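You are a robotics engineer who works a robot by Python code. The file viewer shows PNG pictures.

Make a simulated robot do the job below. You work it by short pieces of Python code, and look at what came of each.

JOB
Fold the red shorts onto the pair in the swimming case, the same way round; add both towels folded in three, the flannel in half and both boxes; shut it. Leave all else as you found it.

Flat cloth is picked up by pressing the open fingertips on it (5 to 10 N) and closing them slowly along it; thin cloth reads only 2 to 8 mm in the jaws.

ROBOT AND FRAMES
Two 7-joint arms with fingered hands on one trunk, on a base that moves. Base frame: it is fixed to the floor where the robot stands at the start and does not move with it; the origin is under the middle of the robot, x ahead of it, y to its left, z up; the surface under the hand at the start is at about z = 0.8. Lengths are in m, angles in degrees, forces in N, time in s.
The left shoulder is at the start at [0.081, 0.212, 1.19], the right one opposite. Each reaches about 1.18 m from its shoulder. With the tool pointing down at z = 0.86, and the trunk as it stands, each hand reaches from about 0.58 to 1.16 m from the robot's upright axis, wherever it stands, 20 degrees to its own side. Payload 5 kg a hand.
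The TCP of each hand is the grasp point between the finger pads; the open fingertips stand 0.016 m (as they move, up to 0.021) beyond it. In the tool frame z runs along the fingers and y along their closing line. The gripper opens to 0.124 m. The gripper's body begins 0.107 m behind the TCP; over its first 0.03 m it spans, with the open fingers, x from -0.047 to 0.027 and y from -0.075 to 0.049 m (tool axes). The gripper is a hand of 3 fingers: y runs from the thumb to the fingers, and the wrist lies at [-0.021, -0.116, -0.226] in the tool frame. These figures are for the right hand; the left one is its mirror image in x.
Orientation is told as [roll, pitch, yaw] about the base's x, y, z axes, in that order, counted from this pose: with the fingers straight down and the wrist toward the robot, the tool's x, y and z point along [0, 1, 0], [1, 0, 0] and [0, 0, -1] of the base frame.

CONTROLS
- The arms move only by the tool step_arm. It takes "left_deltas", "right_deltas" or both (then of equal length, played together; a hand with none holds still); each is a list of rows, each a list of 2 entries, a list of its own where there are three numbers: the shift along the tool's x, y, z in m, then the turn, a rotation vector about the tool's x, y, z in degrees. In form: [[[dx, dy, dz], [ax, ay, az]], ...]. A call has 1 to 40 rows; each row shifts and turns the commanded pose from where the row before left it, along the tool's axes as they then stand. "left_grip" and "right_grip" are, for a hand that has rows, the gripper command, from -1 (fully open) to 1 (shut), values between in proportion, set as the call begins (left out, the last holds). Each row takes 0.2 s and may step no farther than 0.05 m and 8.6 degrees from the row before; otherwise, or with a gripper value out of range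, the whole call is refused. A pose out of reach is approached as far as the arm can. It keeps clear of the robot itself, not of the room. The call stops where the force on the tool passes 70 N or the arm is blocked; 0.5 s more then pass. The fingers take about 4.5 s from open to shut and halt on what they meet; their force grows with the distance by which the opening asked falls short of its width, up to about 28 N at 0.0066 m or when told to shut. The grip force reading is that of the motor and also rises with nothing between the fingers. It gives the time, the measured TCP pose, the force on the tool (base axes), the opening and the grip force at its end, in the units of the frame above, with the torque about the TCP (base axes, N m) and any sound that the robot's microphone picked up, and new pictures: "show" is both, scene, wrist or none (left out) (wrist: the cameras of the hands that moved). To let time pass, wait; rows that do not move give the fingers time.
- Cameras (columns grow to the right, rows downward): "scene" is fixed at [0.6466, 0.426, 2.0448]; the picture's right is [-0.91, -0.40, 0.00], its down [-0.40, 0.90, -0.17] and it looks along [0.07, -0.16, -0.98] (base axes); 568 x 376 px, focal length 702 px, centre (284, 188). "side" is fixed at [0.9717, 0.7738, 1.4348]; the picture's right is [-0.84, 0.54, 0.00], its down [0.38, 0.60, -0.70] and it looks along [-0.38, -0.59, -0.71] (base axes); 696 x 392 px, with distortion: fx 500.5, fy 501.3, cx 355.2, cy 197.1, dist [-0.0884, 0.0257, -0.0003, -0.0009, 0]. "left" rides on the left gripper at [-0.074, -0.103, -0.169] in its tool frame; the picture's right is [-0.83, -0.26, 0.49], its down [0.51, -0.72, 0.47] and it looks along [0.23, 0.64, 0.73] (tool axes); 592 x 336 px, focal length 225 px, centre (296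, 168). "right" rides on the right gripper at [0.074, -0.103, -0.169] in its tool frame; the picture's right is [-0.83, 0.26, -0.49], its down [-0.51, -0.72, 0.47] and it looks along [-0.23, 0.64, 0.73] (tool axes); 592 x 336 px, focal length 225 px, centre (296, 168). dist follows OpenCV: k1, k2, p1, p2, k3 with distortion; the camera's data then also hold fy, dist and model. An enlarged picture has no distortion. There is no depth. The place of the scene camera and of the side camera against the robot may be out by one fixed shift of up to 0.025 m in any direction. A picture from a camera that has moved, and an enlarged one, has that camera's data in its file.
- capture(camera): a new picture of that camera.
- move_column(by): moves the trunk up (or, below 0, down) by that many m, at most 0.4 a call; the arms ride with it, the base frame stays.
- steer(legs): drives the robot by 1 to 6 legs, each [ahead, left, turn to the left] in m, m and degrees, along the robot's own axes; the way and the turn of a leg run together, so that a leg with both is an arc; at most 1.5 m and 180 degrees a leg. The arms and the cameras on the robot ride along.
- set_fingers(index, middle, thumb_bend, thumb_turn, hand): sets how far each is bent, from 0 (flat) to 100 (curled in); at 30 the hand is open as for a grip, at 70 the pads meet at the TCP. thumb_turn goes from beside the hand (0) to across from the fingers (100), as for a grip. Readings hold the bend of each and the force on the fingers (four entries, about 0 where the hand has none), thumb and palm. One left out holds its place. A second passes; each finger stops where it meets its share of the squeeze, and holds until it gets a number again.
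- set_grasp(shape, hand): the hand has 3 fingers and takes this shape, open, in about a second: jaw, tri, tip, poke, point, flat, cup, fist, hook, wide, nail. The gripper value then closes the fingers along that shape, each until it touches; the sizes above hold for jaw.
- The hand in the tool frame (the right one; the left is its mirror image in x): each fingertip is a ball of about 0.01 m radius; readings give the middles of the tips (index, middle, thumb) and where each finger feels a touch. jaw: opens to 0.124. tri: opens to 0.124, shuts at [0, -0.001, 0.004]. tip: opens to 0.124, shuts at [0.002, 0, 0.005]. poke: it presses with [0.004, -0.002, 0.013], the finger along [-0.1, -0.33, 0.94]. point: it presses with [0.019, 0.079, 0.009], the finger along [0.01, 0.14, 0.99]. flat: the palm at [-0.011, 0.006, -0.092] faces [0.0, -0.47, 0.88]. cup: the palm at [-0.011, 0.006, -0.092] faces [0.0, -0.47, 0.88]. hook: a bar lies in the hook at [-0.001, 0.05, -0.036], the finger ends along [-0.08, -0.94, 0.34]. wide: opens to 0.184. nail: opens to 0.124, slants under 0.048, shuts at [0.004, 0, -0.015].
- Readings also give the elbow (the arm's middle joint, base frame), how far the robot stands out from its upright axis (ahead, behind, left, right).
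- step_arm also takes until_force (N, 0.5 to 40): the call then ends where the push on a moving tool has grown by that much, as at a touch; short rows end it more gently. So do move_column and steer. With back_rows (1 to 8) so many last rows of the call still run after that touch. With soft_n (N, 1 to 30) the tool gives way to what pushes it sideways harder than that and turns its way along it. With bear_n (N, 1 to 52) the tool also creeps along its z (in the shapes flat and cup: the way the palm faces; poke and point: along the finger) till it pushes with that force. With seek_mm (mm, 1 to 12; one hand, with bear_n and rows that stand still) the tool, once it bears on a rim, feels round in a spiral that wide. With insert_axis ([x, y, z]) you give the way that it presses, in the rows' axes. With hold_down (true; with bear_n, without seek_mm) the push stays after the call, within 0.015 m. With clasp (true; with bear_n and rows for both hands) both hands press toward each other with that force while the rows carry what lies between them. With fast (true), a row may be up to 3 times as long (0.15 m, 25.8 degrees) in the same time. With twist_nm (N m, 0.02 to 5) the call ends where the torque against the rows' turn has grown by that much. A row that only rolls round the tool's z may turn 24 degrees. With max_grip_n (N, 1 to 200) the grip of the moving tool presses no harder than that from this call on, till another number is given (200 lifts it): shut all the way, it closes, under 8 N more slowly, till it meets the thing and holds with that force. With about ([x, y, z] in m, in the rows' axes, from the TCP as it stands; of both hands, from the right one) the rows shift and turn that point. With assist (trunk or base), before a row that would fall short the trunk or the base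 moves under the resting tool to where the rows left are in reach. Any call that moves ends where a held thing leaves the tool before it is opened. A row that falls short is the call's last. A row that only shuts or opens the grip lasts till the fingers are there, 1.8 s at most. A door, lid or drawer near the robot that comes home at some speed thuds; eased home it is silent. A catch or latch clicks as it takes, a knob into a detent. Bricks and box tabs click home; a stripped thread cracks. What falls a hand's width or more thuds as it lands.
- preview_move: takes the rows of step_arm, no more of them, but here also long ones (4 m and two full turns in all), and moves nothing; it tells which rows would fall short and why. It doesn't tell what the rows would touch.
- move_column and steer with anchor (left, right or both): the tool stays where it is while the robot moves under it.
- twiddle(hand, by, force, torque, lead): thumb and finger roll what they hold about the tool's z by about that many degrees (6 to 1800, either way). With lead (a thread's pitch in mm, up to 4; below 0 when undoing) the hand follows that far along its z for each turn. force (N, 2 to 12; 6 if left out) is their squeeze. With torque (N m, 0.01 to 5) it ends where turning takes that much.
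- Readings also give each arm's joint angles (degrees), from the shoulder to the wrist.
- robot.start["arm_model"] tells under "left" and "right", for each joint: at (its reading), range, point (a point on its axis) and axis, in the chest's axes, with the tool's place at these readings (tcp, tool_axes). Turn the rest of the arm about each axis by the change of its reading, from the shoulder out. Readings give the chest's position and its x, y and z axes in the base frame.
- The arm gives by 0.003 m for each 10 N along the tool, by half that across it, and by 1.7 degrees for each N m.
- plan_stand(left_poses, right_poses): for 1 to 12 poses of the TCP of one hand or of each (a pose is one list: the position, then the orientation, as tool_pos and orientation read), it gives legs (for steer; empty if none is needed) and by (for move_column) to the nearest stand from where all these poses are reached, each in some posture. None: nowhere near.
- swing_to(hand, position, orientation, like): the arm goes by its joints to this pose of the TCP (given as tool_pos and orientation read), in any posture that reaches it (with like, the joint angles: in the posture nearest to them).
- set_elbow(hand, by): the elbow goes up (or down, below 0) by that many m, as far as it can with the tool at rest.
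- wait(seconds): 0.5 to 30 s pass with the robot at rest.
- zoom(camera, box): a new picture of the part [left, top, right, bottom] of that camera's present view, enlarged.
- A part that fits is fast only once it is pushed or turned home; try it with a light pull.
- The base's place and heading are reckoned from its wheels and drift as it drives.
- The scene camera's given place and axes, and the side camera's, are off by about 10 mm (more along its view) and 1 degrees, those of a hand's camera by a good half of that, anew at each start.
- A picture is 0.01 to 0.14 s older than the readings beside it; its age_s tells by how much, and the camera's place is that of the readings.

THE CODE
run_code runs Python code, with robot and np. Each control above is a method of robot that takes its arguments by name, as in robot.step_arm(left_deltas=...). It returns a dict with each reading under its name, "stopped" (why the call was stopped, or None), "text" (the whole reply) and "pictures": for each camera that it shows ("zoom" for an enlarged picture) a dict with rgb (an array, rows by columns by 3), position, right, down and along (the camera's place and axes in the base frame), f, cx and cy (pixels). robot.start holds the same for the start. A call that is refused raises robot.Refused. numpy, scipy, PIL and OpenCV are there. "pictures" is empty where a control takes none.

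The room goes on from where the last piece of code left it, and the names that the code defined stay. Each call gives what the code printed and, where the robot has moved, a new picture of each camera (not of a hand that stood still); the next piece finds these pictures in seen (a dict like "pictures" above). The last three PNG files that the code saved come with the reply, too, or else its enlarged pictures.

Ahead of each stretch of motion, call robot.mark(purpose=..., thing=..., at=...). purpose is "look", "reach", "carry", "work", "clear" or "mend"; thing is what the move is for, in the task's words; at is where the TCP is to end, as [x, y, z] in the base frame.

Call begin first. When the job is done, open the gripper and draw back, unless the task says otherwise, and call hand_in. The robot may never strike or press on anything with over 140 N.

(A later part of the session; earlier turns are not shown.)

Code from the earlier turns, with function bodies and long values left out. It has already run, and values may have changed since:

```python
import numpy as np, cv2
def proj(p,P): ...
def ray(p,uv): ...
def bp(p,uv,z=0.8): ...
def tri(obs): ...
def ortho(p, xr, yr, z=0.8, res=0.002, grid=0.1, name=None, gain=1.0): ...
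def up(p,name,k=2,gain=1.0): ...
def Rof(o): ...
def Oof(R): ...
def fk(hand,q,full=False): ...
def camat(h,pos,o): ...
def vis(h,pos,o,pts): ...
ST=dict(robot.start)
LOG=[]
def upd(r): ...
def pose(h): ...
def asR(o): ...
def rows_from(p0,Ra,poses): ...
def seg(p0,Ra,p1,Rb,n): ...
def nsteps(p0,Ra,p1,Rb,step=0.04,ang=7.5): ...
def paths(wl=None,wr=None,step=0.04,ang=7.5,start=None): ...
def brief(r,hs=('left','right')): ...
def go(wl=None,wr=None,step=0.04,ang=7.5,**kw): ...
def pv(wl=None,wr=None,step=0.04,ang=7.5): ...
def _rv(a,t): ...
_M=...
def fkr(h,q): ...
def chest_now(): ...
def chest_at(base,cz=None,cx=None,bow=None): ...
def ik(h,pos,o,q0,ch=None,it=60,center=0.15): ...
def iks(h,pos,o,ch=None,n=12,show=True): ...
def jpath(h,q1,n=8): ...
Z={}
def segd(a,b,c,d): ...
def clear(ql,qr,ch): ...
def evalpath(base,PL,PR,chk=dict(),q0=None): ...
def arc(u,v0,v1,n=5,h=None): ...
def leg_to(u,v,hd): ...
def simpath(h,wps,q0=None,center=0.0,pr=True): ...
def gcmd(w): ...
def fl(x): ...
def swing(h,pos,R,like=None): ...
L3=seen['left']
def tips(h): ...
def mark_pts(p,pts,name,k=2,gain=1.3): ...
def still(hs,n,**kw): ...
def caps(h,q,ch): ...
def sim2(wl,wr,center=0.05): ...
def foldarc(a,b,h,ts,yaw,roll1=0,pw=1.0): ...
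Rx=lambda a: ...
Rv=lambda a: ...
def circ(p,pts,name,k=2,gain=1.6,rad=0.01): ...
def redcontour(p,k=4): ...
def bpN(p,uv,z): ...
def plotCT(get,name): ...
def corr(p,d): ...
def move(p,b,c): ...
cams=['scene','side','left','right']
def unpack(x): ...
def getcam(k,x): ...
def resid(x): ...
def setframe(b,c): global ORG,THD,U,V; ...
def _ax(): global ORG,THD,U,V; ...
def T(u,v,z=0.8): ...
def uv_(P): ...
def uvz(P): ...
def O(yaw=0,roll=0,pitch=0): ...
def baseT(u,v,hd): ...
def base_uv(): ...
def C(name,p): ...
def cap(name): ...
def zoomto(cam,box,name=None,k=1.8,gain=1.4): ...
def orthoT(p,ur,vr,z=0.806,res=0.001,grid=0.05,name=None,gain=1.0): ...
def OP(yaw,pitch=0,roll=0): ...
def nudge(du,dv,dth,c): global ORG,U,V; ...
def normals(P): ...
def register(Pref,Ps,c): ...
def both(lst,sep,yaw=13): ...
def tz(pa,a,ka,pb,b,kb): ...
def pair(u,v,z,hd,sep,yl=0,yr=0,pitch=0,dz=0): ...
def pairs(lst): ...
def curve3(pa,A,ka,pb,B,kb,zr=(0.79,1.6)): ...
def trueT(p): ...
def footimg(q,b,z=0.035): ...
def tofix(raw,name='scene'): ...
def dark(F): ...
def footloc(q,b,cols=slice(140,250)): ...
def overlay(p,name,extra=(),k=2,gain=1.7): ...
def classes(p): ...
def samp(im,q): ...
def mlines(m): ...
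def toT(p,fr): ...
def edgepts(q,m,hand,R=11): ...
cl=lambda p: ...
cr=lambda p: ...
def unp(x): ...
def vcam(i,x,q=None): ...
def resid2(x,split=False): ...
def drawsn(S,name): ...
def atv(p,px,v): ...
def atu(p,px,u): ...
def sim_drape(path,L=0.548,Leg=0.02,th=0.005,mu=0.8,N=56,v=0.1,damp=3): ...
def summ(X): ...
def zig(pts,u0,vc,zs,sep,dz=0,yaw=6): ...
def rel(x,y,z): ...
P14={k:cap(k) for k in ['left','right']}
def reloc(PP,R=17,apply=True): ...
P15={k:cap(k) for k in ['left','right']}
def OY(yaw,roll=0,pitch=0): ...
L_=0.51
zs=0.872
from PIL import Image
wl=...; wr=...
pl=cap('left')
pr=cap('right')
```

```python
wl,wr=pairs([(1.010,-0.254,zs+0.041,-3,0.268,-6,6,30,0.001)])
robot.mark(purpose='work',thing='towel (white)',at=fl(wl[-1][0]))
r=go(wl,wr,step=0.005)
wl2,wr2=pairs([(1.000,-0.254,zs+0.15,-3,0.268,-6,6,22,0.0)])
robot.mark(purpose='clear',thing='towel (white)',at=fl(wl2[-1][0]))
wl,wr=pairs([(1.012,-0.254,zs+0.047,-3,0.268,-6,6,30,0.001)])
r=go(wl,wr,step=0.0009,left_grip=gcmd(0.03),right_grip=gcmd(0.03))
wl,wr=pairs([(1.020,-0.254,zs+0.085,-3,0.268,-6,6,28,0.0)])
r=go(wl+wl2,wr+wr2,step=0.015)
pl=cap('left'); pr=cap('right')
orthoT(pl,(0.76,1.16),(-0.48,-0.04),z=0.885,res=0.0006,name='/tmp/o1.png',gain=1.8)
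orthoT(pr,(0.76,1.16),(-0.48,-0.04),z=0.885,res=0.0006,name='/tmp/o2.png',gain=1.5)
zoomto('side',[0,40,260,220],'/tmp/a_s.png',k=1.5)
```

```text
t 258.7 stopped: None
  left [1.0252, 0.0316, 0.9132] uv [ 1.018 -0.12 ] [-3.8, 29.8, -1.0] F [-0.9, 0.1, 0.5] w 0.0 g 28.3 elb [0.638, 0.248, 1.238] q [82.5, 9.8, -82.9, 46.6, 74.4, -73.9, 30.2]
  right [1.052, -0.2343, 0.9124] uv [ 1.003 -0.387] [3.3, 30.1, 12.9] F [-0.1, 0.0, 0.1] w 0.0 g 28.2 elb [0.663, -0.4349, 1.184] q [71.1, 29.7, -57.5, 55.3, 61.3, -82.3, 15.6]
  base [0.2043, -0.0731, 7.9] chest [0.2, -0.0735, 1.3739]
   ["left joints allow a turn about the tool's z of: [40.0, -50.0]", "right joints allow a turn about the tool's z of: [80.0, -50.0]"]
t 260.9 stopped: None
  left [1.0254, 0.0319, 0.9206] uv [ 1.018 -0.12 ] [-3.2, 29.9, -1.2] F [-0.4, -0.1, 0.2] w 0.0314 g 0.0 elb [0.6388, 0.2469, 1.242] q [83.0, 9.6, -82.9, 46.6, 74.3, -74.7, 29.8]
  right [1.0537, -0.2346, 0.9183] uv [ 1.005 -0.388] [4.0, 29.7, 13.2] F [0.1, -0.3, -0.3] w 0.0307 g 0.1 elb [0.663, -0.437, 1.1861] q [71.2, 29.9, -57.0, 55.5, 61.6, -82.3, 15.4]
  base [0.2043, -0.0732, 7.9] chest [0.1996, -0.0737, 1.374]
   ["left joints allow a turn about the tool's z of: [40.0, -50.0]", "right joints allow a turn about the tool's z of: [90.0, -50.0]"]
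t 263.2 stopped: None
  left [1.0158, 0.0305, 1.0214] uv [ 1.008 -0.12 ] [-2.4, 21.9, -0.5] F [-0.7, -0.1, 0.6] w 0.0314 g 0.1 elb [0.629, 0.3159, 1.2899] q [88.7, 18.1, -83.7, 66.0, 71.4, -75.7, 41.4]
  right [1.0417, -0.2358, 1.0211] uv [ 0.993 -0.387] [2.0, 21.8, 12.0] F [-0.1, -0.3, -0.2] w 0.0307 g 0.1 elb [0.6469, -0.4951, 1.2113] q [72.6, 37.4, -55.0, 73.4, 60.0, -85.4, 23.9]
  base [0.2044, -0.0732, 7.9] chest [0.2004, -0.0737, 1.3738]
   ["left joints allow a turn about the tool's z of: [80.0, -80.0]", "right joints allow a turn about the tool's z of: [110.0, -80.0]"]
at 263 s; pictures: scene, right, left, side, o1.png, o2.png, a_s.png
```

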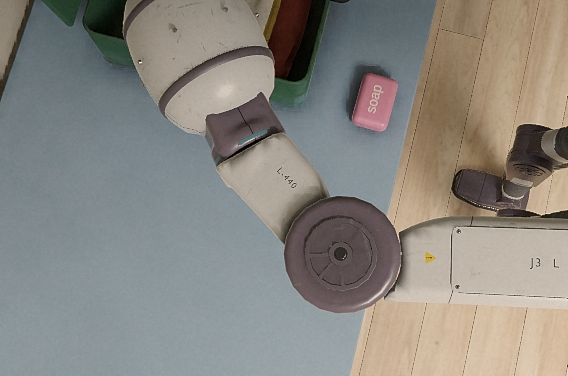

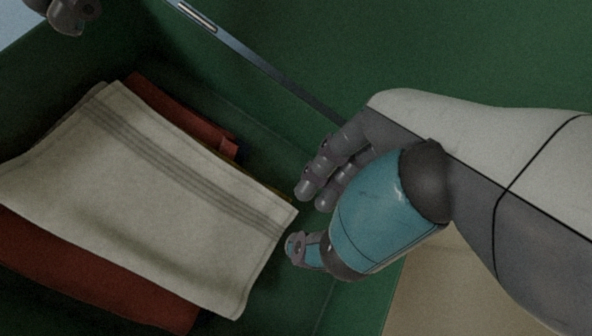

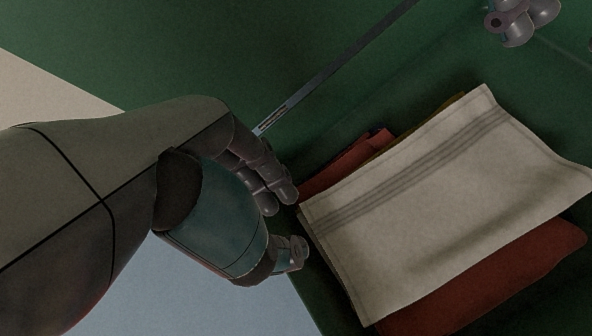

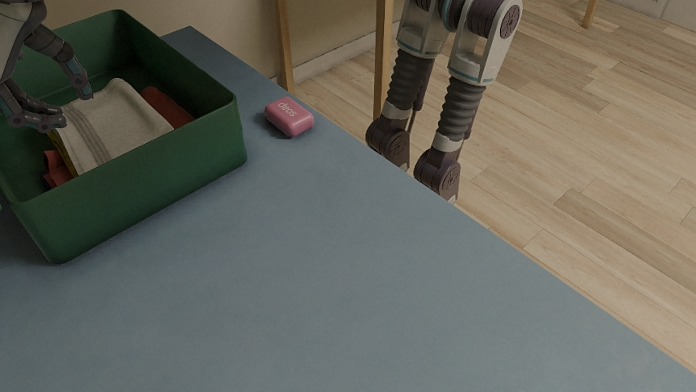

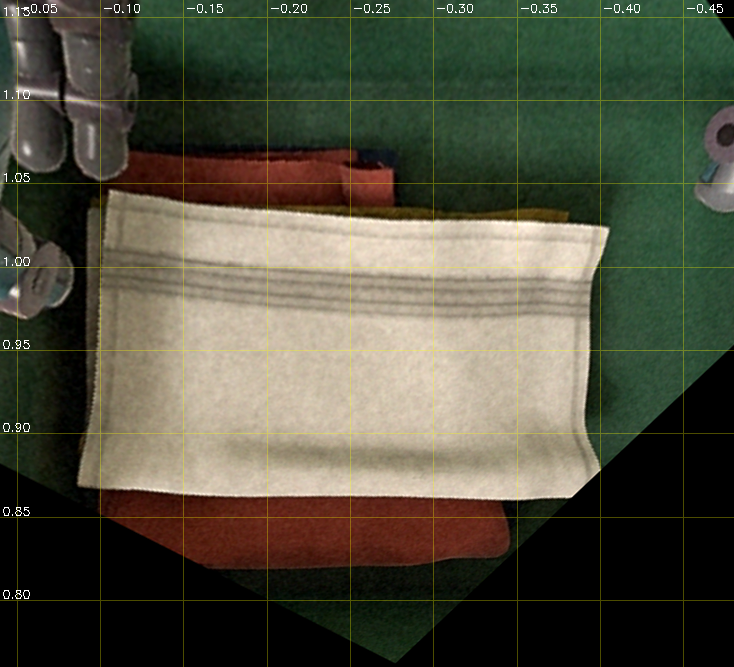

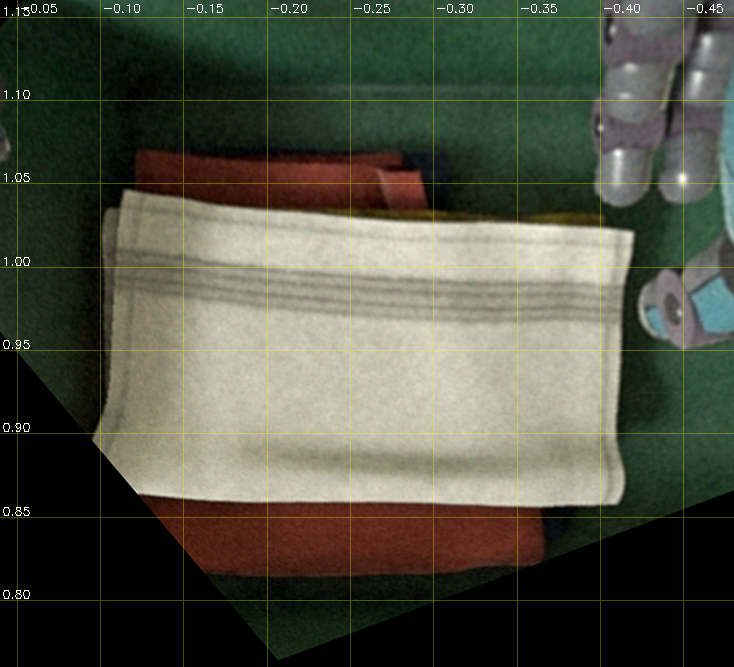

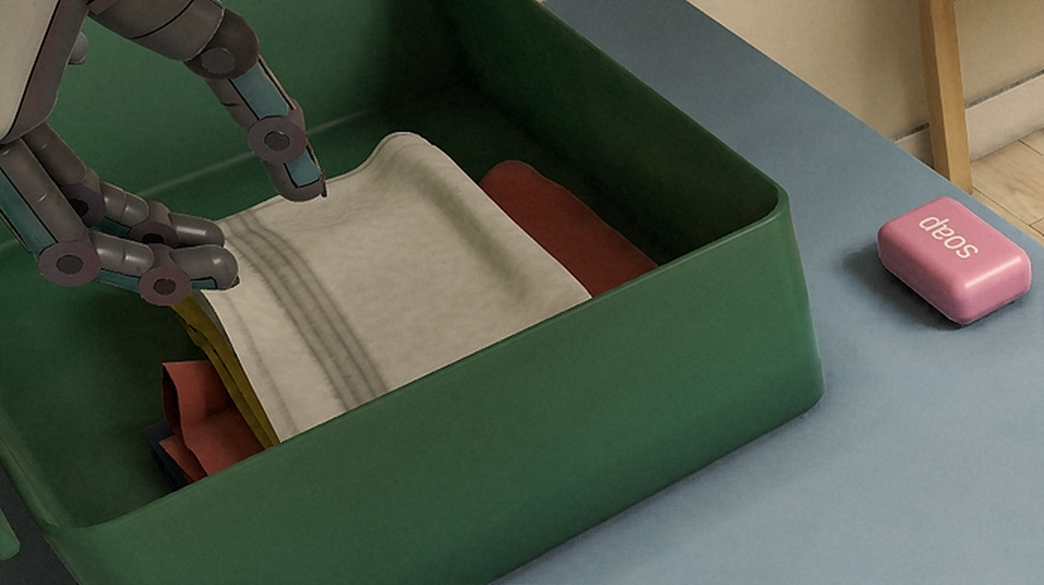

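```python
prev=None
for i,r in enumerate(LOG[-34:]):
    b=r.get('robot x, y, heading')
    print(len(LOG)-34+i, r.get('time'), b, 'L',r.get('left_tool_pos'),r.get('left_orientation'),'R',r.get('right_tool_pos'),r.get('right_orientation'), r.get('chest position'))
print(type(cams),len(cams))
G=globals()
pics=[(k,v) for k,v in G.items() if isinstance(v,dict) and 'rgb' in v]
for k,v in pics: print(k,uvz(v['position']),v['rgb'].shape,round(v['f']))
print([k for k,v in G.items() if isinstance(v,dict) and any(isinstance(x,dict) and 'rgb' in x for x in v.values())])
```

```text
28 109.0 [0.1942, 0.0532, 11.0] L [0.8502, 0.1373, 1.0796] [0.0, 0.1, -2.1] R [0.9261, -0.1537, 1.0798] [0.3, 0.2, 23.7] [0.2289, 0.0636, 1.3022]
29 115.1 [0.096, 0.6903, 33.6] L [0.6757, 1.0134, 1.0799] [0.1, 0.1, 20.1] R [0.8559, 0.7735, 1.08] [0.3, 0.2, 45.9] [0.1283, 0.7104, 1.3022]
30 117.9 [0.0959, 0.6905, 33.6] L [0.765, 1.0442, 0.9191] [0.0, -0.1, 48.7] R [0.9893, 0.8823, 0.9192] [-0.1, 0.1, 102.6] [0.1277, 0.7109, 1.3027]
31 120.5 [0.0959, 0.6905, 33.6] L [0.7715, 1.0329, 0.8285] [0.0, -0.2, 48.7] R [0.9801, 0.8816, 0.8277] [0.1, -0.2, 112.8] [0.1276, 0.7109, 1.302]
32 124.7 [0.0959, 0.6905, 33.6] L [0.7759, 1.0313, 0.8276] [0.1, -0.1, 48.7] R [0.9799, 0.8815, 0.8241] [0.1, -0.2, 112.8] [0.1277, 0.711, 1.302]
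33 128.0 [0.0959, 0.6905, 33.6] L [0.7776, 1.0674, 1.0201] [0.0, 0.2, 43.3] R [0.9677, 0.888, 1.0193] [0.0, -0.1, 59.1] [0.1275, 0.711, 1.3023]
34 133.3 [0.096, 0.6905, 33.6] L [0.7806, 1.0781, 1.4001] [-0.3, 0.0, 26.4] R [0.9286, 0.851, 1.3996] [-0.3, 0.2, 38.6] [0.1279, 0.7112, 1.3025]
35 137.8 [0.0959, 0.6905, 33.6] L [0.7833, 1.0793, 1.4674] [-0.1, 0.2, 26.4] R [0.9317, 0.852, 1.468] [-0.3, 0.0, 38.8] [0.0932, 0.6878, 1.3735]
36 140.4 [0.0959, 0.6905, 33.6] L [0.7432, 1.0822, 1.5532] [1.6, -17.9, 27.3] R [0.8987, 0.8492, 1.5534] [-1.9, -17.7, 39.7] [0.0905, 0.6862, 1.374]
37 149.5 [0.1765, -0.004, 10.5] L [0.9235, 0.1081, 1.5539] [1.6, -18.0, 4.8] R [0.9768, -0.1669, 1.5538] [-1.8, -17.8, 17.2] [0.169, -0.0069, 1.3739]
38 154.9 [0.1765, -0.0039, 10.5] L [0.8615, 0.0388, 1.4386] [0.1, -0.1, 5.0] R [0.9142, -0.2373, 1.4466] [-0.1, 0.0, 17.0] [0.169, -0.0066, 1.3739]
39 156.1 [0.1765, -0.0039, 10.5] L [0.8613, 0.0389, 1.4388] [0.1, -0.1, 5.0] R [0.914, -0.2373, 1.447] [-0.1, 0.0, 17.0] [0.1686, -0.0066, 1.374]
40 163.7 [0.1765, -0.0039, 10.5] L [1.0007, 0.0544, 1.2722] [0.0, 0.1, 3.5] R [1.0489, -0.225, 1.281] [-0.1, -0.3, 15.7] [0.1684, -0.0069, 1.374]
41 171.4 [0.1765, -0.0039, 10.5] L [0.8362, 0.0307, 1.0649] [0.1, 0.1, 3.5] R [0.883, -0.2485, 1.0727] [0.2, 0.2, 15.9] [0.1692, -0.0067, 1.3741]
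42 178.4 [0.1765, -0.0039, 10.5] L [1.0012, 0.0548, 0.9022] [-4.0, 29.7, 2.8] R [1.0491, -0.2251, 0.9055] [3.5, 29.6, 16.3] [0.1695, -0.0067, 1.3739]
43 179.9 [0.1765, -0.0039, 10.5] L [1.0149, 0.0604, 0.8999] [-3.3, 31.5, 3.2] R [1.0627, -0.2192, 0.9] [3.9, 31.9, 17.0] [0.1685, -0.0064, 1.3742]
44 182.3 [0.1765, -0.004, 10.5] L [1.0175, 0.0599, 0.9046] [-3.8, 32.4, 2.5] R [1.0655, -0.2193, 0.9052] [3.8, 32.0, 17.0] [0.1687, -0.0067, 1.3742]
45 184.7 [0.1765, -0.0039, 10.5] L [0.985, 0.0554, 1.0068] [-2.0, 14.6, 3.3] R [1.0334, -0.2243, 1.0063] [1.4, 15.1, 15.9] [0.1691, -0.0065, 1.3742]
46 187.8 [0.1765, -0.0039, 10.5] L [0.7959, 0.2732, 1.061] [0.2, 0.0, 17.8] R [0.8852, -0.096, 1.0604] [-0.1, 0.0, 9.4] [0.1691, -0.0069, 1.3741]
47 195.6 [0.0041, 0.7743, 36.0] L [0.4446, 1.2911, 1.0614] [0.2, -0.1, 43.1] R [0.6835, 0.9956, 1.0607] [-0.1, 0.0, 34.7] [-0.0025, 0.77, 1.3742]
48 198.0 [0.0041, 0.7743, 36.0] L [0.535, 1.2554, 0.9301] [-0.2, 0.1, 67.5] R [0.7127, 1.0469, 0.9099] [0.3, -0.1, 27.7] [-0.0024, 0.77, 1.3743]
49 200.4 [0.0041, 0.7743, 36.0] L [0.5386, 1.2456, 0.8241] [-7.6, -0.2, 61.9] R [0.7088, 1.0652, 0.8236] [9.7, 0.2, 21.8] [-0.002, 0.7702, 1.374]
50 204.1 [0.0041, 0.7743, 36.0] L [0.5389, 1.2449, 0.8244] [-7.6, -0.2, 61.9] R [0.704, 1.065, 0.8232] [9.7, 0.1, 21.8] [-0.0022, 0.7701, 1.3741]
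51 208.9 [0.004, 0.7743, 36.0] L [0.5933, 1.2201, 1.25] [0.3, -5.0, 31.7] R [0.7517, 1.0117, 1.25] [-0.4, -5.0, 43.6] [-0.0024, 0.7698, 1.3745]
52 213.3 [0.0041, 0.7743, 36.0] L [0.6079, 1.2054, 1.5401] [1.3, -11.9, 29.7] R [0.7648, 0.9914, 1.5399] [-1.4, -12.1, 42.2] [-0.0013, 0.7704, 1.3737]
53 224.7 [0.2044, -0.0731, 7.9] L [0.9435, 0.0207, 1.5404] [1.4, -11.9, 1.5] R [0.9797, -0.2421, 1.5396] [-1.4, -12.1, 13.9] [0.2005, -0.0739, 1.3735]
54 231.6 [0.2043, -0.0732, 7.9] L [0.8673, 0.008, 1.391] [0.0, 0.0, 2.7] R [0.9077, -0.2574, 1.3914] [0.1, 0.1, 14.8] [0.1995, -0.0737, 1.3742]
55 239.6 [0.2043, -0.0732, 7.9] L [1.0119, 0.0245, 1.2766] [-0.1, 0.0, 2.4] R [1.0546, -0.2389, 1.277] [0.0, -0.2, 14.4] [0.1992, -0.0738, 1.3741]
56 245.6 [0.2043, -0.0731, 7.9] L [1.0318, 0.031, 1.2414] [0.1, -0.1, -2.2] R [1.0487, -0.2372, 1.2363] [0.2, -0.1, 9.8] [0.1999, -0.0737, 1.3737]
57 250.6 [0.2043, -0.0732, 7.9] L [0.8719, 0.0091, 1.0777] [0.0, -0.1, -0.1] R [0.8987, -0.2579, 1.0754] [-0.3, -0.1, 12.1] [0.1995, -0.0736, 1.3739]
58 257.4 [0.2043, -0.0732, 7.9] L [1.0151, 0.0311, 0.9197] [-3.2, 28.8, -0.8] R [1.0418, -0.2373, 0.9183] [3.3, 28.8, 12.4] [0.1996, -0.0737, 1.374]
59 258.7 [0.2043, -0.0731, 7.9] L [1.0252, 0.0316, 0.9132] [-3.8, 29.8, -1.0] R [1.052, -0.2343, 0.9124] [3.3, 30.1, 12.9] [0.2, -0.0735, 1.3739]
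60 260.9 [0.2043, -0.0732, 7.9] L [1.0254, 0.0319, 0.9206] [-3.2, 29.9, -1.2] R [1.0537, -0.2346, 0.9183] [4.0, 29.7, 13.2] [0.1996, -0.0737, 1.374]
61 263.2 [0.2044, -0.0732, 7.9] L [1.0158, 0.0305, 1.0214] [-2.4, 21.9, -0.5] R [1.0417, -0.2358, 1.0211] [2.0, 21.8, 12.0] [0.2004, -0.0737, 1.3738]
<class 'list'> 4
s [0.704 0.327 2.045] (376, 568, 3) 702
L1 [0.573 0.46  1.324] (336, 592, 3) 225
R1 [ 0.57  -0.25   1.298] (336, 592, 3) 225
sc [0.704 0.327 2.045] (376, 568, 3) 702
sd [1.079 0.621 1.435] (392, 696, 3) 500
l0 [0.319 0.419 1.135] (336, 592, 3) 225
r0 [0.505 0.011 1.11 ] (336, 592, 3) 225
R2 [0.793 0.307 1.398] (336, 592, 3) 225
SC2 [0.704 0.327 2.045] (376, 568, 3) 702
SD2 [1.078 0.621 1.435] (392, 696, 3) 500
R3 [1.004 0.447 1.059] (336, 592, 3) 225
L3 [0.588 0.729 1.06 ] (336, 592, 3) 225
SD3 [1.078 0.621 1.435] (392, 696, 3) 500
WL2 [0.734 1.041 1.098] (336, 592, 3) 398
WR2 [0.746 0.968 1.076] (336, 592, 3) 420
pl [ 0.969 -0.183  1.217] (336, 592, 3) 225
pr [ 0.959 -0.32   1.215] (336, 592, 3) 225
ZR [0.735 0.04  1.22 ] (336, 592, 3) 445
ZL [0.632 0.398 1.189] (336, 592, 3) 445
ZS [1.078 0.621 1.435] (390, 696, 3) 732
R1c [ 0.573 -0.25   1.296] (336, 592, 3) 225
L1c [0.577 0.463 1.322] (336, 592, 3) 225
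scc [0.702 0.314 2.03 ] (376, 568, 3) 702
sdc [1.082 0.617 1.432] (392, 696, 3) 500
r0c [0.508 0.013 1.108] (336, 592, 3) 225
za [1.1   0.587 1.43 ] (390, 696, 3) 932
zb [0.699 0.32  2.03 ] (376, 568, 3) 2398
zc [0.699 0.32  2.03 ] (376, 568, 3) 1884
YL [0.741 0.81  1.248] (336, 592, 3) 582
YR [0.839 0.638 1.248] (336, 592, 3) 540
YL2 [0.888 0.799 1.086] (336, 592, 3) 445
YR2 [1.044 0.621 1.086] (336, 592, 3) 420
YL3 [0.897 0.785 0.995] (336, 592, 3) 540
YR3 [1.055 0.61  0.991] (336, 592, 3) 540
HL [0.865 0.851 1.569] (336, 592, 3) 261
HR [0.923 0.721 1.567] (336, 592, 3) 252
sc0 [0.702 0.314 2.03 ] (376, 568, 3) 702
now [0.745 0.187 2.03 ] (376, 568, 3) 702
q [ 0.693 -0.441  1.614] (336, 592, 3) 225
zl [ 0.752 -0.157  1.607] (336, 592, 3) 582
zr [ 0.757 -0.309  1.613] (336, 592, 3) 540
Lp [ 0.75  -0.045  1.247] (336, 592, 3) 225
Rp [ 0.775 -0.241  1.247] (336, 592, 3) 225
l [ 0.922 -0.155  1.197] (336, 592, 3) 225
r_ [ 0.926 -0.311  1.195] (336, 592, 3) 225
WL_ [0.598 1.094 1.229] (336, 592, 3) 398
WR_ [0.706 0.908 1.227] (336, 592, 3) 445
WL3 [0.705 1.042 1.001] (336, 592, 3) 540
WR3 [0.752 0.972 1.   ] (336, 592, 3) 540
ps [1.1   0.587 1.43 ] (392, 696, 3) 500
pc [0.707 0.29  2.026] (376, 568, 3) 702
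['seen', 'P0', 'G', 'Z', 'S4', 'S5', 'P6', 'H', 'P7', 'P8', 'P9', 'P10', 'PP', 'ZT', 'P11', 'P12', 'P13', 'P14', 'P15', 'P16', 'P17', 'P18']
at 263 s; pictures: none, as the robot has not moved
```

```python
for k in ['P6','P7','P8','P9','P10','P11','P12','P13','P14','P15','P16','P17','P18','PP','H','Z','ZT']:
    d=G[k]
    print(k,{kk:(uvz(v['position']).tolist(),round(v['f'])) for kk,v in d.items() if isinstance(v,dict) and 'rgb' in v})
import os
print(sorted(os.listdir('/tmp'),key=lambda f:os.path.getmtime('/tmp/'+f))[-60:])
```

```text
P6 {'scene': ([0.695, 0.322, 2.03], 702), 'side': ([1.068, 0.634, 1.432], 500), 'left': ([0.639, 0.393, 1.187], 225), 'right': ([0.737, 0.039, 1.218], 225)}
P7 {'scene': ([0.699, 0.32, 2.03], 702), 'side': ([1.074, 0.629, 1.432], 500), 'left': ([0.75, -0.045, 1.247], 225), 'right': ([0.775, -0.241, 1.247], 225)}
P8 {'left': ([0.741, 0.81, 1.248], 225), 'right': ([0.839, 0.638, 1.248], 225)}
P9 {'left': ([0.888, 0.799, 1.086], 225), 'right': ([1.044, 0.621, 1.086], 225)}
P10 {'scene': ([0.692, 0.306, 2.026], 702), 'side': ([1.08, 0.609, 1.43], 500), 'left': ([0.752, -0.157, 1.607], 225), 'right': ([0.757, -0.309, 1.613], 225)}
P11 {'scene': ([0.692, 0.306, 2.026], 702), 'side': ([1.08, 0.609, 1.43], 500), 'left': ([0.892, -0.161, 1.44], 225), 'right': ([0.893, -0.315, 1.446], 225)}
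P12 {'scene': ([0.692, 0.306, 2.026], 702), 'side': ([1.08, 0.609, 1.43], 500), 'left': ([0.99, -0.158, 1.102], 225), 'right': ([0.991, -0.314, 1.104], 225)}
P13 {'scene': ([0.692, 0.306, 2.026], 702), 'side': ([1.08, 0.609, 1.43], 500), 'left': ([0.922, -0.155, 1.197], 225), 'right': ([0.926, -0.311, 1.195], 225)}
P14 {'left': ([0.598, 1.094, 1.229], 225), 'right': ([0.706, 0.908, 1.227], 225)}
P15 {'left': ([0.734, 1.041, 1.098], 225), 'right': ([0.746, 0.968, 1.076], 225)}
P16 {'scene': ([0.707, 0.293, 2.026], 702), 'side': ([1.101, 0.588, 1.43], 500), 'left': ([0.794, -0.181, 1.683], 225), 'right': ([0.791, -0.317, 1.68], 225)}
P17 {'scene': ([0.707, 0.29, 2.026], 702), 'side': ([1.1, 0.587, 1.43], 500), 'left': ([0.751, -0.185, 1.559], 225), 'right': ([0.75, -0.324, 1.558], 225)}
P18 {'scene': ([0.707, 0.29, 2.026], 702), 'side': ([1.1, 0.587, 1.43], 500), 'left': ([0.912, -0.178, 1.41], 225), 'right': ([0.898, -0.317, 1.402], 225)}
PP {'scene': ([0.689, 0.319, 2.03], 702), 'side': ([1.064, 0.628, 1.432], 500), 'left': ([0.753, -0.157, 1.606], 225), 'right': ([0.756, -0.308, 1.614], 225)}
H {'scene': ([0.699, 0.32, 2.03], 702), 'side': ([1.074, 0.629, 1.432], 500), 'left': ([0.772, 0.25, 1.293], 225), 'right': ([0.768, 0.159, 1.294], 225)}
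Z {'yellow': ([0.573, 0.46, 1.324], 720), 'white': ([0.573, 0.46, 1.324], 840), 'orange': ([0.573, 0.46, 1.324], 687)}
ZT {'right': ([0.732, -0.086, 1.218], 445), 'left': ([0.694, 0.279, 1.187], 445)}
['a_side.png', 'a_scene.png', 'a_h.png', 'o3.png', 'o1.png', 'o2.png', 'a_s.png']
at 263 s; pictures: none, as the robot has not moved
```

```python
a=[]
for i,(p,g) in enumerate([(P14['right'],1.5),(P14['left'],1.6),(P15['right'],1.5),(P15['left'],1.6),(L3,1.5),(Z['orange'],1.6)]):
    orthoT(p,(0.52,0.94),(0.56,0.98),z=0.815,res=0.0007,name='/tmp/t%d.png'%i,gain=g); a.append(np.array(Image.open('/tmp/t%d.png'%i).convert('RGB'))); os.remove('/tmp/t%d.png'%i)
Image.fromarray(np.vstack([np.hstack(a[:3]),np.hstack(a[3:])])).save('/tmp/fl_o.png')
up(Z['orange'],'/tmp/fl_z.png',2,1.6)
up(L3,'/tmp/fl_l3.png',2,1.5)
```

```text
at 263 s; pictures: fl_o.png, fl_z.png, fl_l3.png
```

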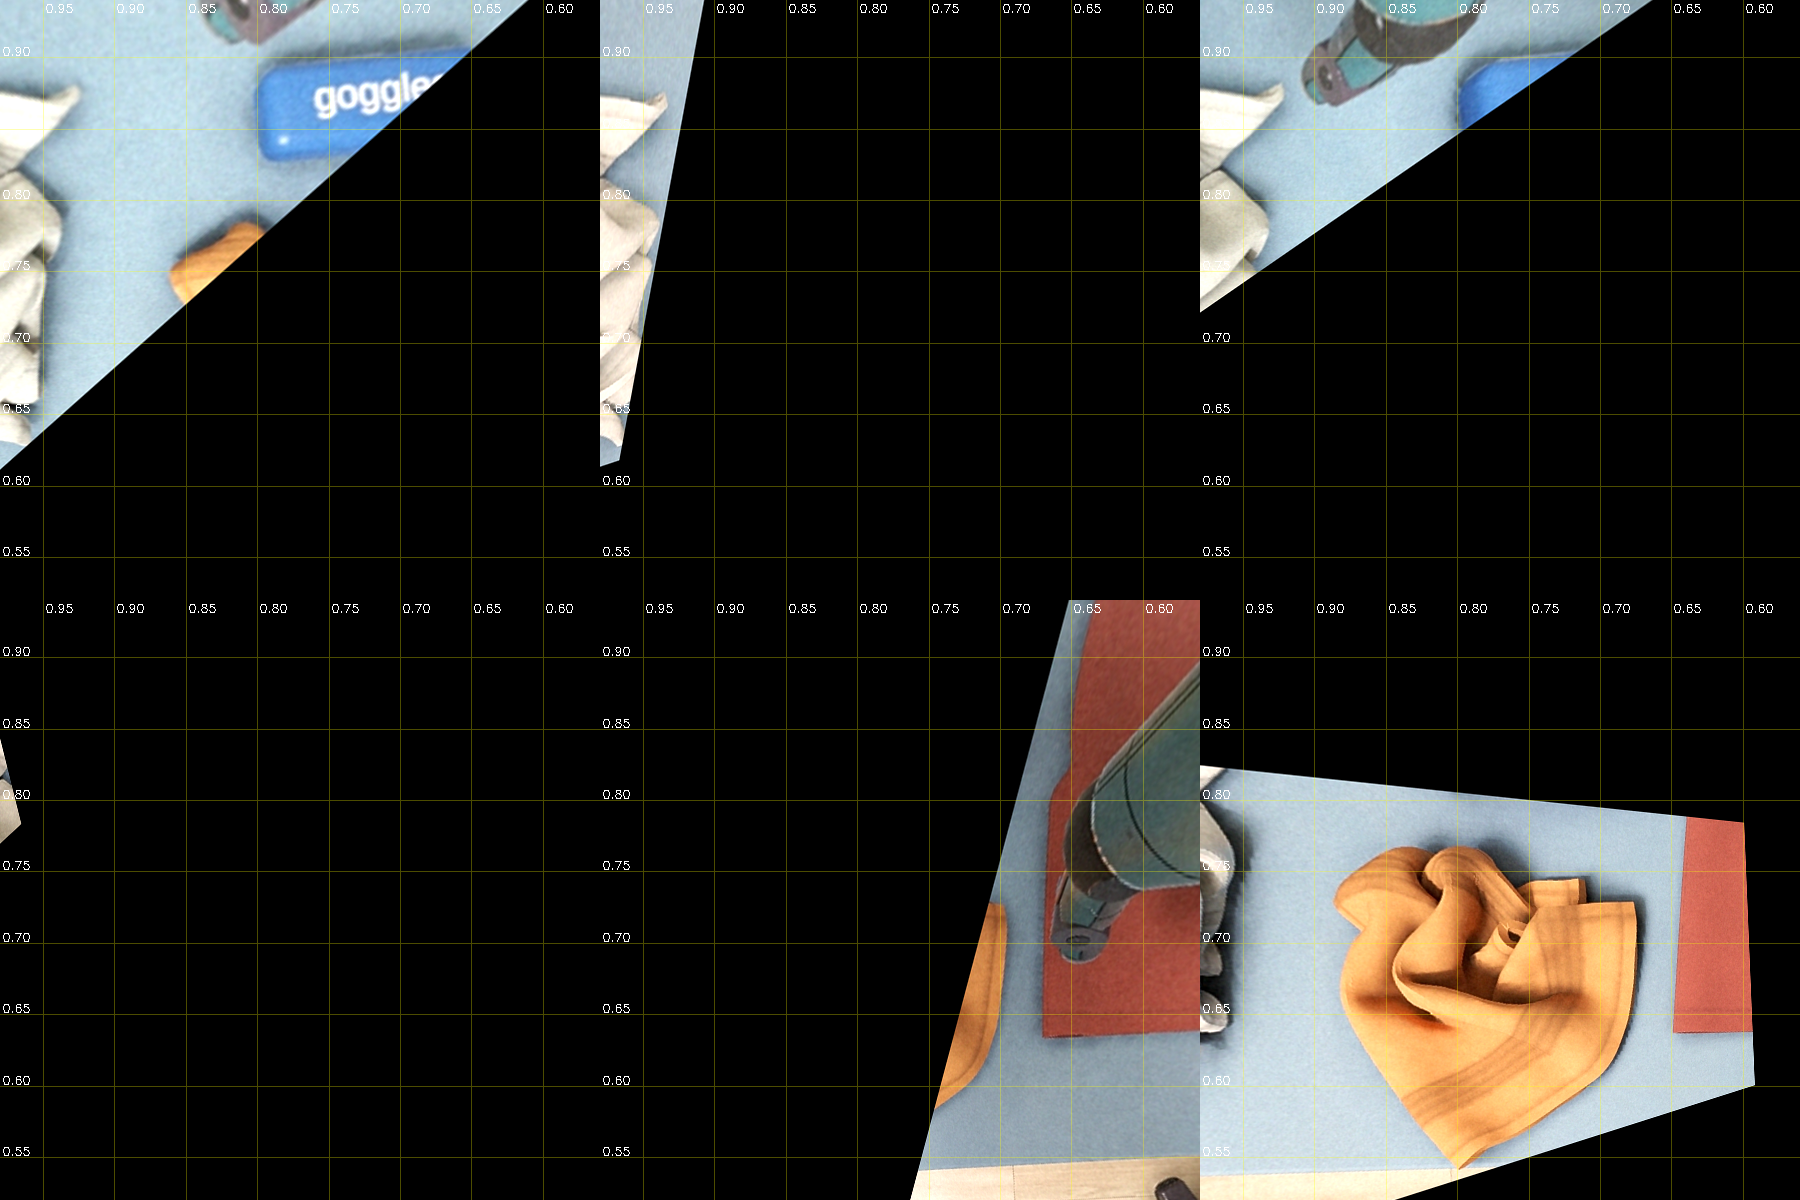

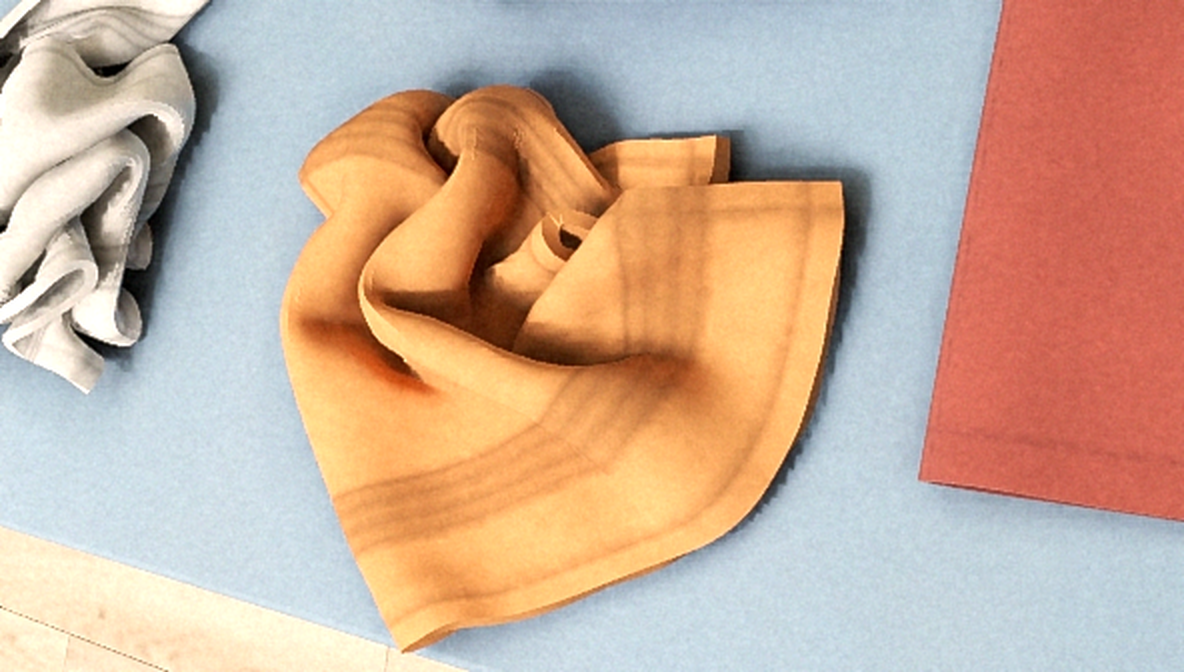

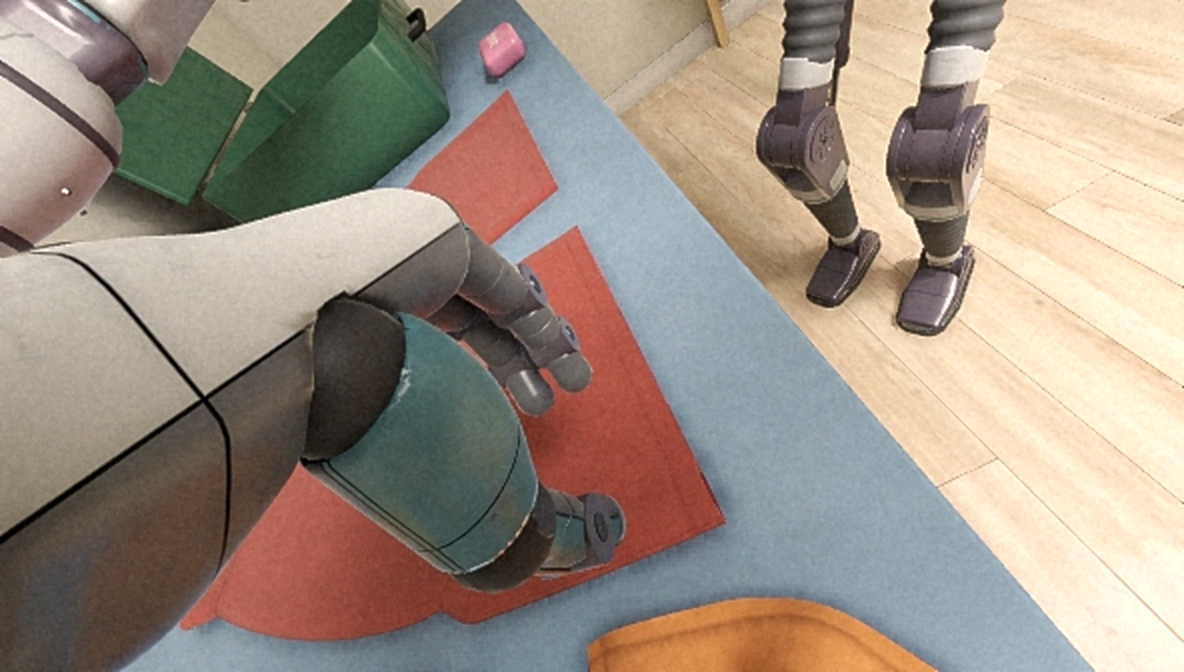

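```python
q0=(np.array(ST['left_joint angles']),np.array(ST['right_joint angles']))
A_=(0.585,0.765); B_=(0.725,0.665)
PL=[(T(A_[0]-0.03,A_[1]-0.05,1.04),O(38)),(T(*A_,0.92),O(36)),(T(*A_,0.822),O(34)),(T(*A_,1.0),O(40)),(T(A_[0]-0.02,A_[1]-0.02,1.25),O(48))]
PR=[(T(B_[0]-0.01,B_[1]-0.07,1.04),O(75)),(T(*B_,0.92),O(80)),(T(*B_,0.822),O(83)),(T(B_[0]+0.01,B_[1]-0.01,1.0),O(72)),(T(B_[0]-0.01,B_[1]-0.05,1.25),O(62))]
for b in [(0.19,-0.1,58),(0.2,-0.05,58),(0.2,0.0,57),(0.2,0.05,56),(0.2,0.1,54),(0.2,0.15,52)]:
    w,Q=evalpath(b,PL,PR,q0=q0); print(b,w,np.round(Q[2][0]) if len(Q)>2 else None,np.round(Q[2][1]) if len(Q)>2 else None)
print(ST.get('stands out ahead, behind, left, right'),[k for k in ST.keys()])
```

```text
(0.19, -0.1, 58) {'err': 0.0, 'marg': 21.925, 'clr': 0.028, 'elb': 1.02} [100.  33. -72.  74.  61. -55.  18.] [ 96.  26. -66.  75.  53. -60.  21.]
(0.2, -0.05, 58) {'err': 0.0, 'marg': 20.36, 'clr': 0.028, 'elb': 1.018} [ 99.  36. -74.  84.  57. -57.  26.] [ 95.  32. -68.  85.  52. -62.  26.]
(0.2, 0.0, 57) {'err': 0.0, 'marg': 19.54, 'clr': 0.028, 'elb': 1.018} [ 99.  39. -76.  93.  54. -59.  34.] [ 93.  37. -68.  93.  52. -62.  29.]
(0.2, 0.05, 56) {'err': 0.0, 'marg': 18.807, 'clr': 0.028, 'elb': 1.019} [ 99.  41. -78. 100.  50. -61.  42.] [ 92.  41. -69. 100.  51. -63.  31.]
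(0.2, 0.1, 54) {'err': 0.0, 'marg': 18.432, 'clr': 0.028, 'elb': 1.019} [ 99.  44. -80. 108.  47. -63.  49.] [ 91.  44. -69. 106.  51. -63.  32.]
(0.2, 0.15, 52) {'err': 0.0, 'marg': 18.097, 'clr': 0.028, 'elb': 1.018} [100.  45. -83. 114.  43. -66.  57.] [ 89.  47. -68. 112.  51. -63.  32.]
None ['stopped', 'text', 'time', 'left_tool_pos', 'left_orientation', 'left_contact_force', 'left_moment', 'left_width', 'left_gripper_force', 'left_shape', 'left_bend', 'left_finger forces', 'left_fingertips', 'left_joint angles', 'left_elbow', 'right_tool_pos', 'right_orientation', 'right_contact_force', 'right_moment', 'right_width', 'right_gripper_force', 'right_shape', 'right_bend', 'right_finger forces', 'right_fingertips', 'right_joint angles', 'right_elbow', 'trunk travel left (down, up)', 'robot x, y, heading', 'stands out', 'chest position', 'chest axes', 'pictures', 'arm_model', "left joints allow a turn about the tool's z of", "right joints allow a turn about the tool's z of", 'stopped in row 8 (right hand)', 'left_mean force', 'left_touch', 'right_mean force', 'stopped in row 3 (right hand)']
at 263 s; pictures: none, as the robot has not moved
```

```python
Cp,Ca=chest_now(); bow=np.degrees(np.arcsin(-Ca[2,0])); print(Cp,bow,ST['stands out'],ST['trunk travel left (down, up)'])
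TOP=dict(cz=1.374,cx=-0.004,bow=float(bow))
for b in [(0.19,-0.1,58),(0.2,-0.05,58),(0.2,0.0,57),(0.2,0.05,56),(0.2,0.1,54),(0.2,0.15,52)]:
    w,Q=evalpath(b,PL,PR,chk=TOP,q0=q0); print(b,w,np.round(Q[2][0]) if len(Q)>2 else None,np.round(Q[2][1]) if len(Q)>2 else None)
print(np.degrees(_M['left']['lo']),np.degrees(_M['left']['hi']))
```

```text
[ 0.2004 -0.0737  1.3738] 9.22430971666361 [0.91, 0.26, 0.41, 0.57] [-0.553, 0.01]
(0.19, -0.1, 58) {'err': 0.0, 'marg': 31.928, 'clr': 0.028, 'elb': 1.145} [ 72.  17. -72.  39.  69. -39.  -4.] [ 69.  11. -63.  41.  56. -43.   1.]
(0.2, -0.05, 58) {'err': 0.0, 'marg': 28.835, 'clr': 0.028, 'elb': 1.126} [ 71.  23. -76.  56.  60. -40.  12.] [ 65.  20. -65.  58.  51. -46.  11.]
(0.2, 0.0, 57) {'err': 0.0, 'marg': 27.213, 'clr': 0.028, 'elb': 1.117} [ 70.  28. -79.  67.  52. -42.  24.] [ 63.  25. -66.  68.  48. -47.  15.]
(0.2, 0.05, 56) {'err': 0.0, 'marg': 26.026, 'clr': 0.028, 'elb': 1.112} [ 69.  31. -81.  76.  46. -45.  34.] [ 60.  30. -66.  76.  47. -48.  18.]
(0.2, 0.1, 54) {'err': 0.0, 'marg': 25.297, 'clr': 0.028, 'elb': 1.108} [ 68.  35. -82.  85.  40. -48.  44.] [ 58.  34. -66.  83.  45. -49.  20.]
(0.2, 0.15, 52) {'err': 0.0, 'marg': 24.826, 'clr': 0.028, 'elb': 1.106} [ 67.  37. -84.  93.  34. -51.  52.] [ 56.  37. -66.  89.  44. -50.  21.]
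[ -66.  -23. -147.    2. -164. -115. -172.] [170. 147. 147. 144. 164. 115. 172.]
at 263 s; pictures: none, as the robot has not moved
```

```python
hd=base_uv()[2]
wl=[(rel(0.766,0.092,1.05),O(hd-18))]; wr=[(rel(0.756,-0.114,1.05),O(hd+19))]
sim2(wl,wr)
robot.mark(purpose='reach',thing='flannel',at=fl(T(0.555,0.715,1.05)))
r=go(wl,wr,step=0.03,ang=5,left_grip=gcmd(0.04),right_grip=gcmd(0.04))
lg=leg_to(0.2,0.03,56); print(lg)
r=upd(robot.steer(legs=[lg])); brief(r); print(base_uv())
P19={h:cap(h) for h in('left','right')}
overlay(P19['left'],'/tmp/ov1.png'); overlay(P19['right'],'/tmp/ov2.png')
```

```text
L [ 86.  41. -84.  98.  54. -61.  46.] e0.000 m46 [0.59 0.39] 1.29 | R [ 68.  39. -58. 100.  48. -72.  33.] e0.000 m43 [ 0.54 -0.59] 1.18 clr 0.081
t 265.6 stopped: None
  left [0.9493, 0.1248, 1.0498] uv [ 0.957 -0.017] [0.1, 0.1, -10.4] F [-0.2, -0.1, 0.2] w 0.0393 g 0.1 elb [0.522, 0.4749, 1.288] q [86.2, 41.1, -83.6, 98.2, 54.8, -61.3, 45.1]
  right [0.968, -0.082, 1.0511] uv [ 0.944 -0.224] [0.2, -0.1, 26.9] F [0.2, -0.1, -0.4] w 0.0386 g 0.2 elb [0.6238, -0.5049, 1.1729] q [66.2, 38.4, -55.8, 100.3, 47.1, -73.5, 32.2]
  base [0.2043, -0.0732, 7.9] chest [0.1998, -0.0738, 1.3739]
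   ["left joints allow a turn about the tool's z of: [190.0, -140.0]", "right joints allow a turn about the tool's z of: [140.0, -190.0]"]
[0.0707168900004078, 0.11368314542182567, 56.92454107238732]
t 268.9 stopped: None
  left [0.4451, 0.7854, 1.0498] uv [0.56  0.713] [0.0, 0.1, 46.0] F [-0.4, 0.0, 0.1] w 0.0393 g 0.0 elb [-0.0831, 0.6229, 1.2881] q [86.2, 41.1, -83.6, 98.2, 54.8, -61.3, 45.1]
  right [0.6272, 0.6866, 1.051] uv [0.725 0.588] [0.2, -0.1, 83.2] F [0.1, 0.0, -0.1] w 0.0386 g 0.1 elb [0.7889, 0.1649, 1.1729] q [66.2, 38.3, -55.8, 100.2, 47.1, -73.6, 32.2]
  base [0.1969, 0.0581, 64.0] chest [0.1947, 0.0514, 1.3737]
[ 0.203  0.033 55.175]
at 269 s; pictures: scene, right, left, side, ov1.png, ov2.png
```

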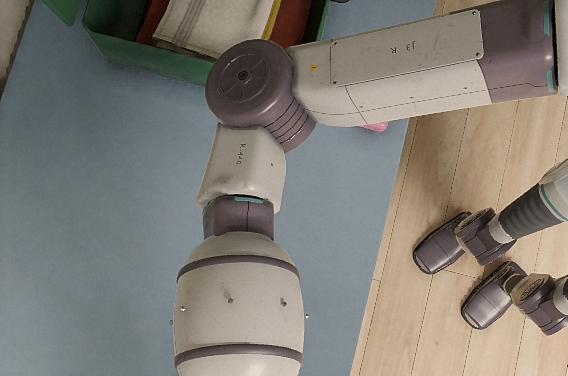

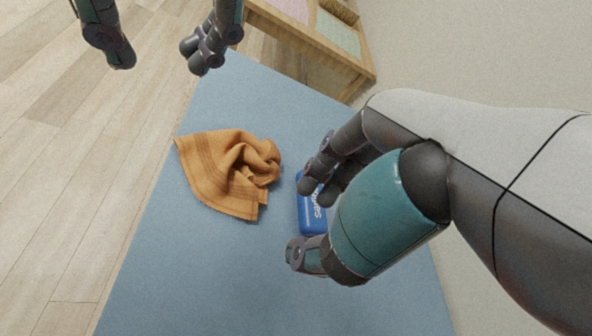

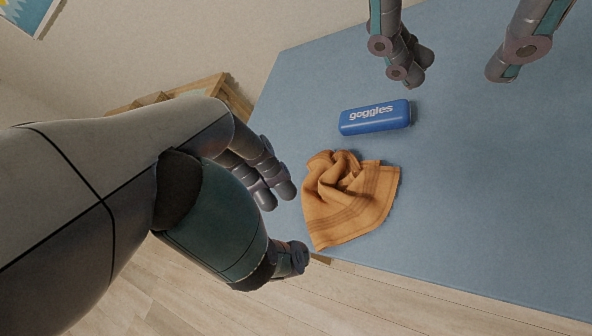

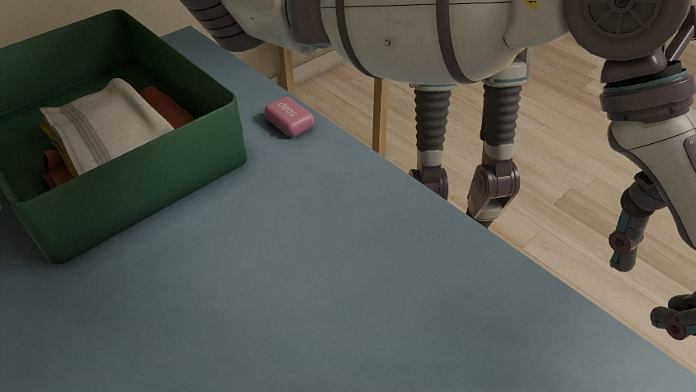

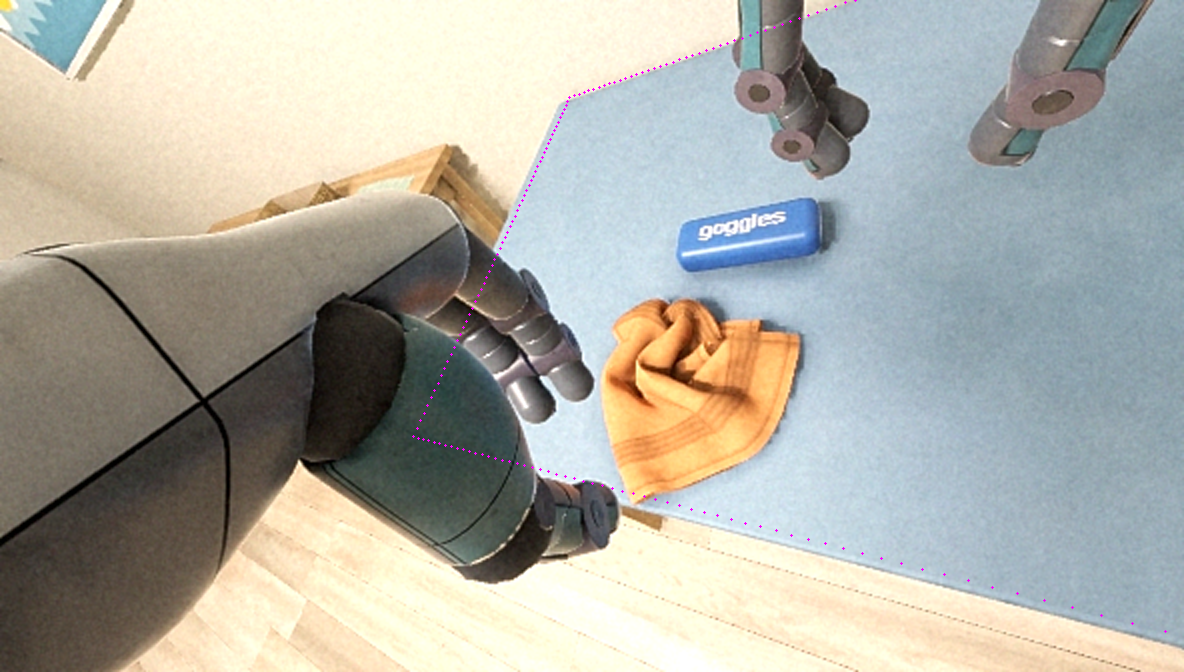

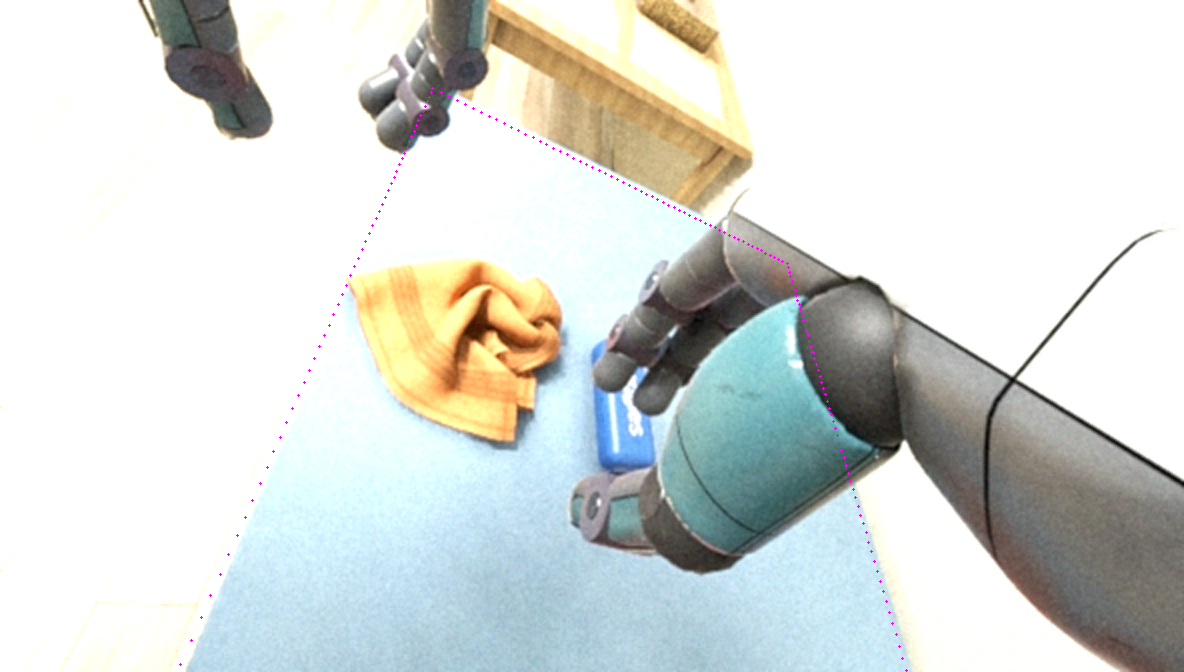

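```python
x=reloc(P19,R=12)
FL1=zoomto('left',[260,135,460,260],'/tmp/z1.png',k=2,gain=1.4)
FR1=zoomto('right',[140,115,340,235],'/tmp/z2.png',k=2,gain=1.1)
GB1=zoomto('left',[310,80,440,155])
a=[]
for i,(p,g) in enumerate([(FL1,1.4),(FR1,1.1)]):
    orthoT(p,(0.54,0.82),(0.61,0.91),z=0.812,res=0.0004,name='/tmp/t%d.png'%i,gain=g,grid=0.02); a.append(np.array(Image.open('/tmp/t%d.png'%i).convert('RGB'))); os.remove('/tmp/t%d.png'%i)
Image.fromarray(np.hstack(a)).save('/tmp/fl_o.png')
```

```text
reloc [-0.0086 -0.005  -0.6819] cost 4.33 [{'tb': 11, 'tl': 11}, {'tb': 6, 'tl': 15, 'tf': 15}]
at 269 s; pictures: z1.png, z2.png, fl_o.png
```

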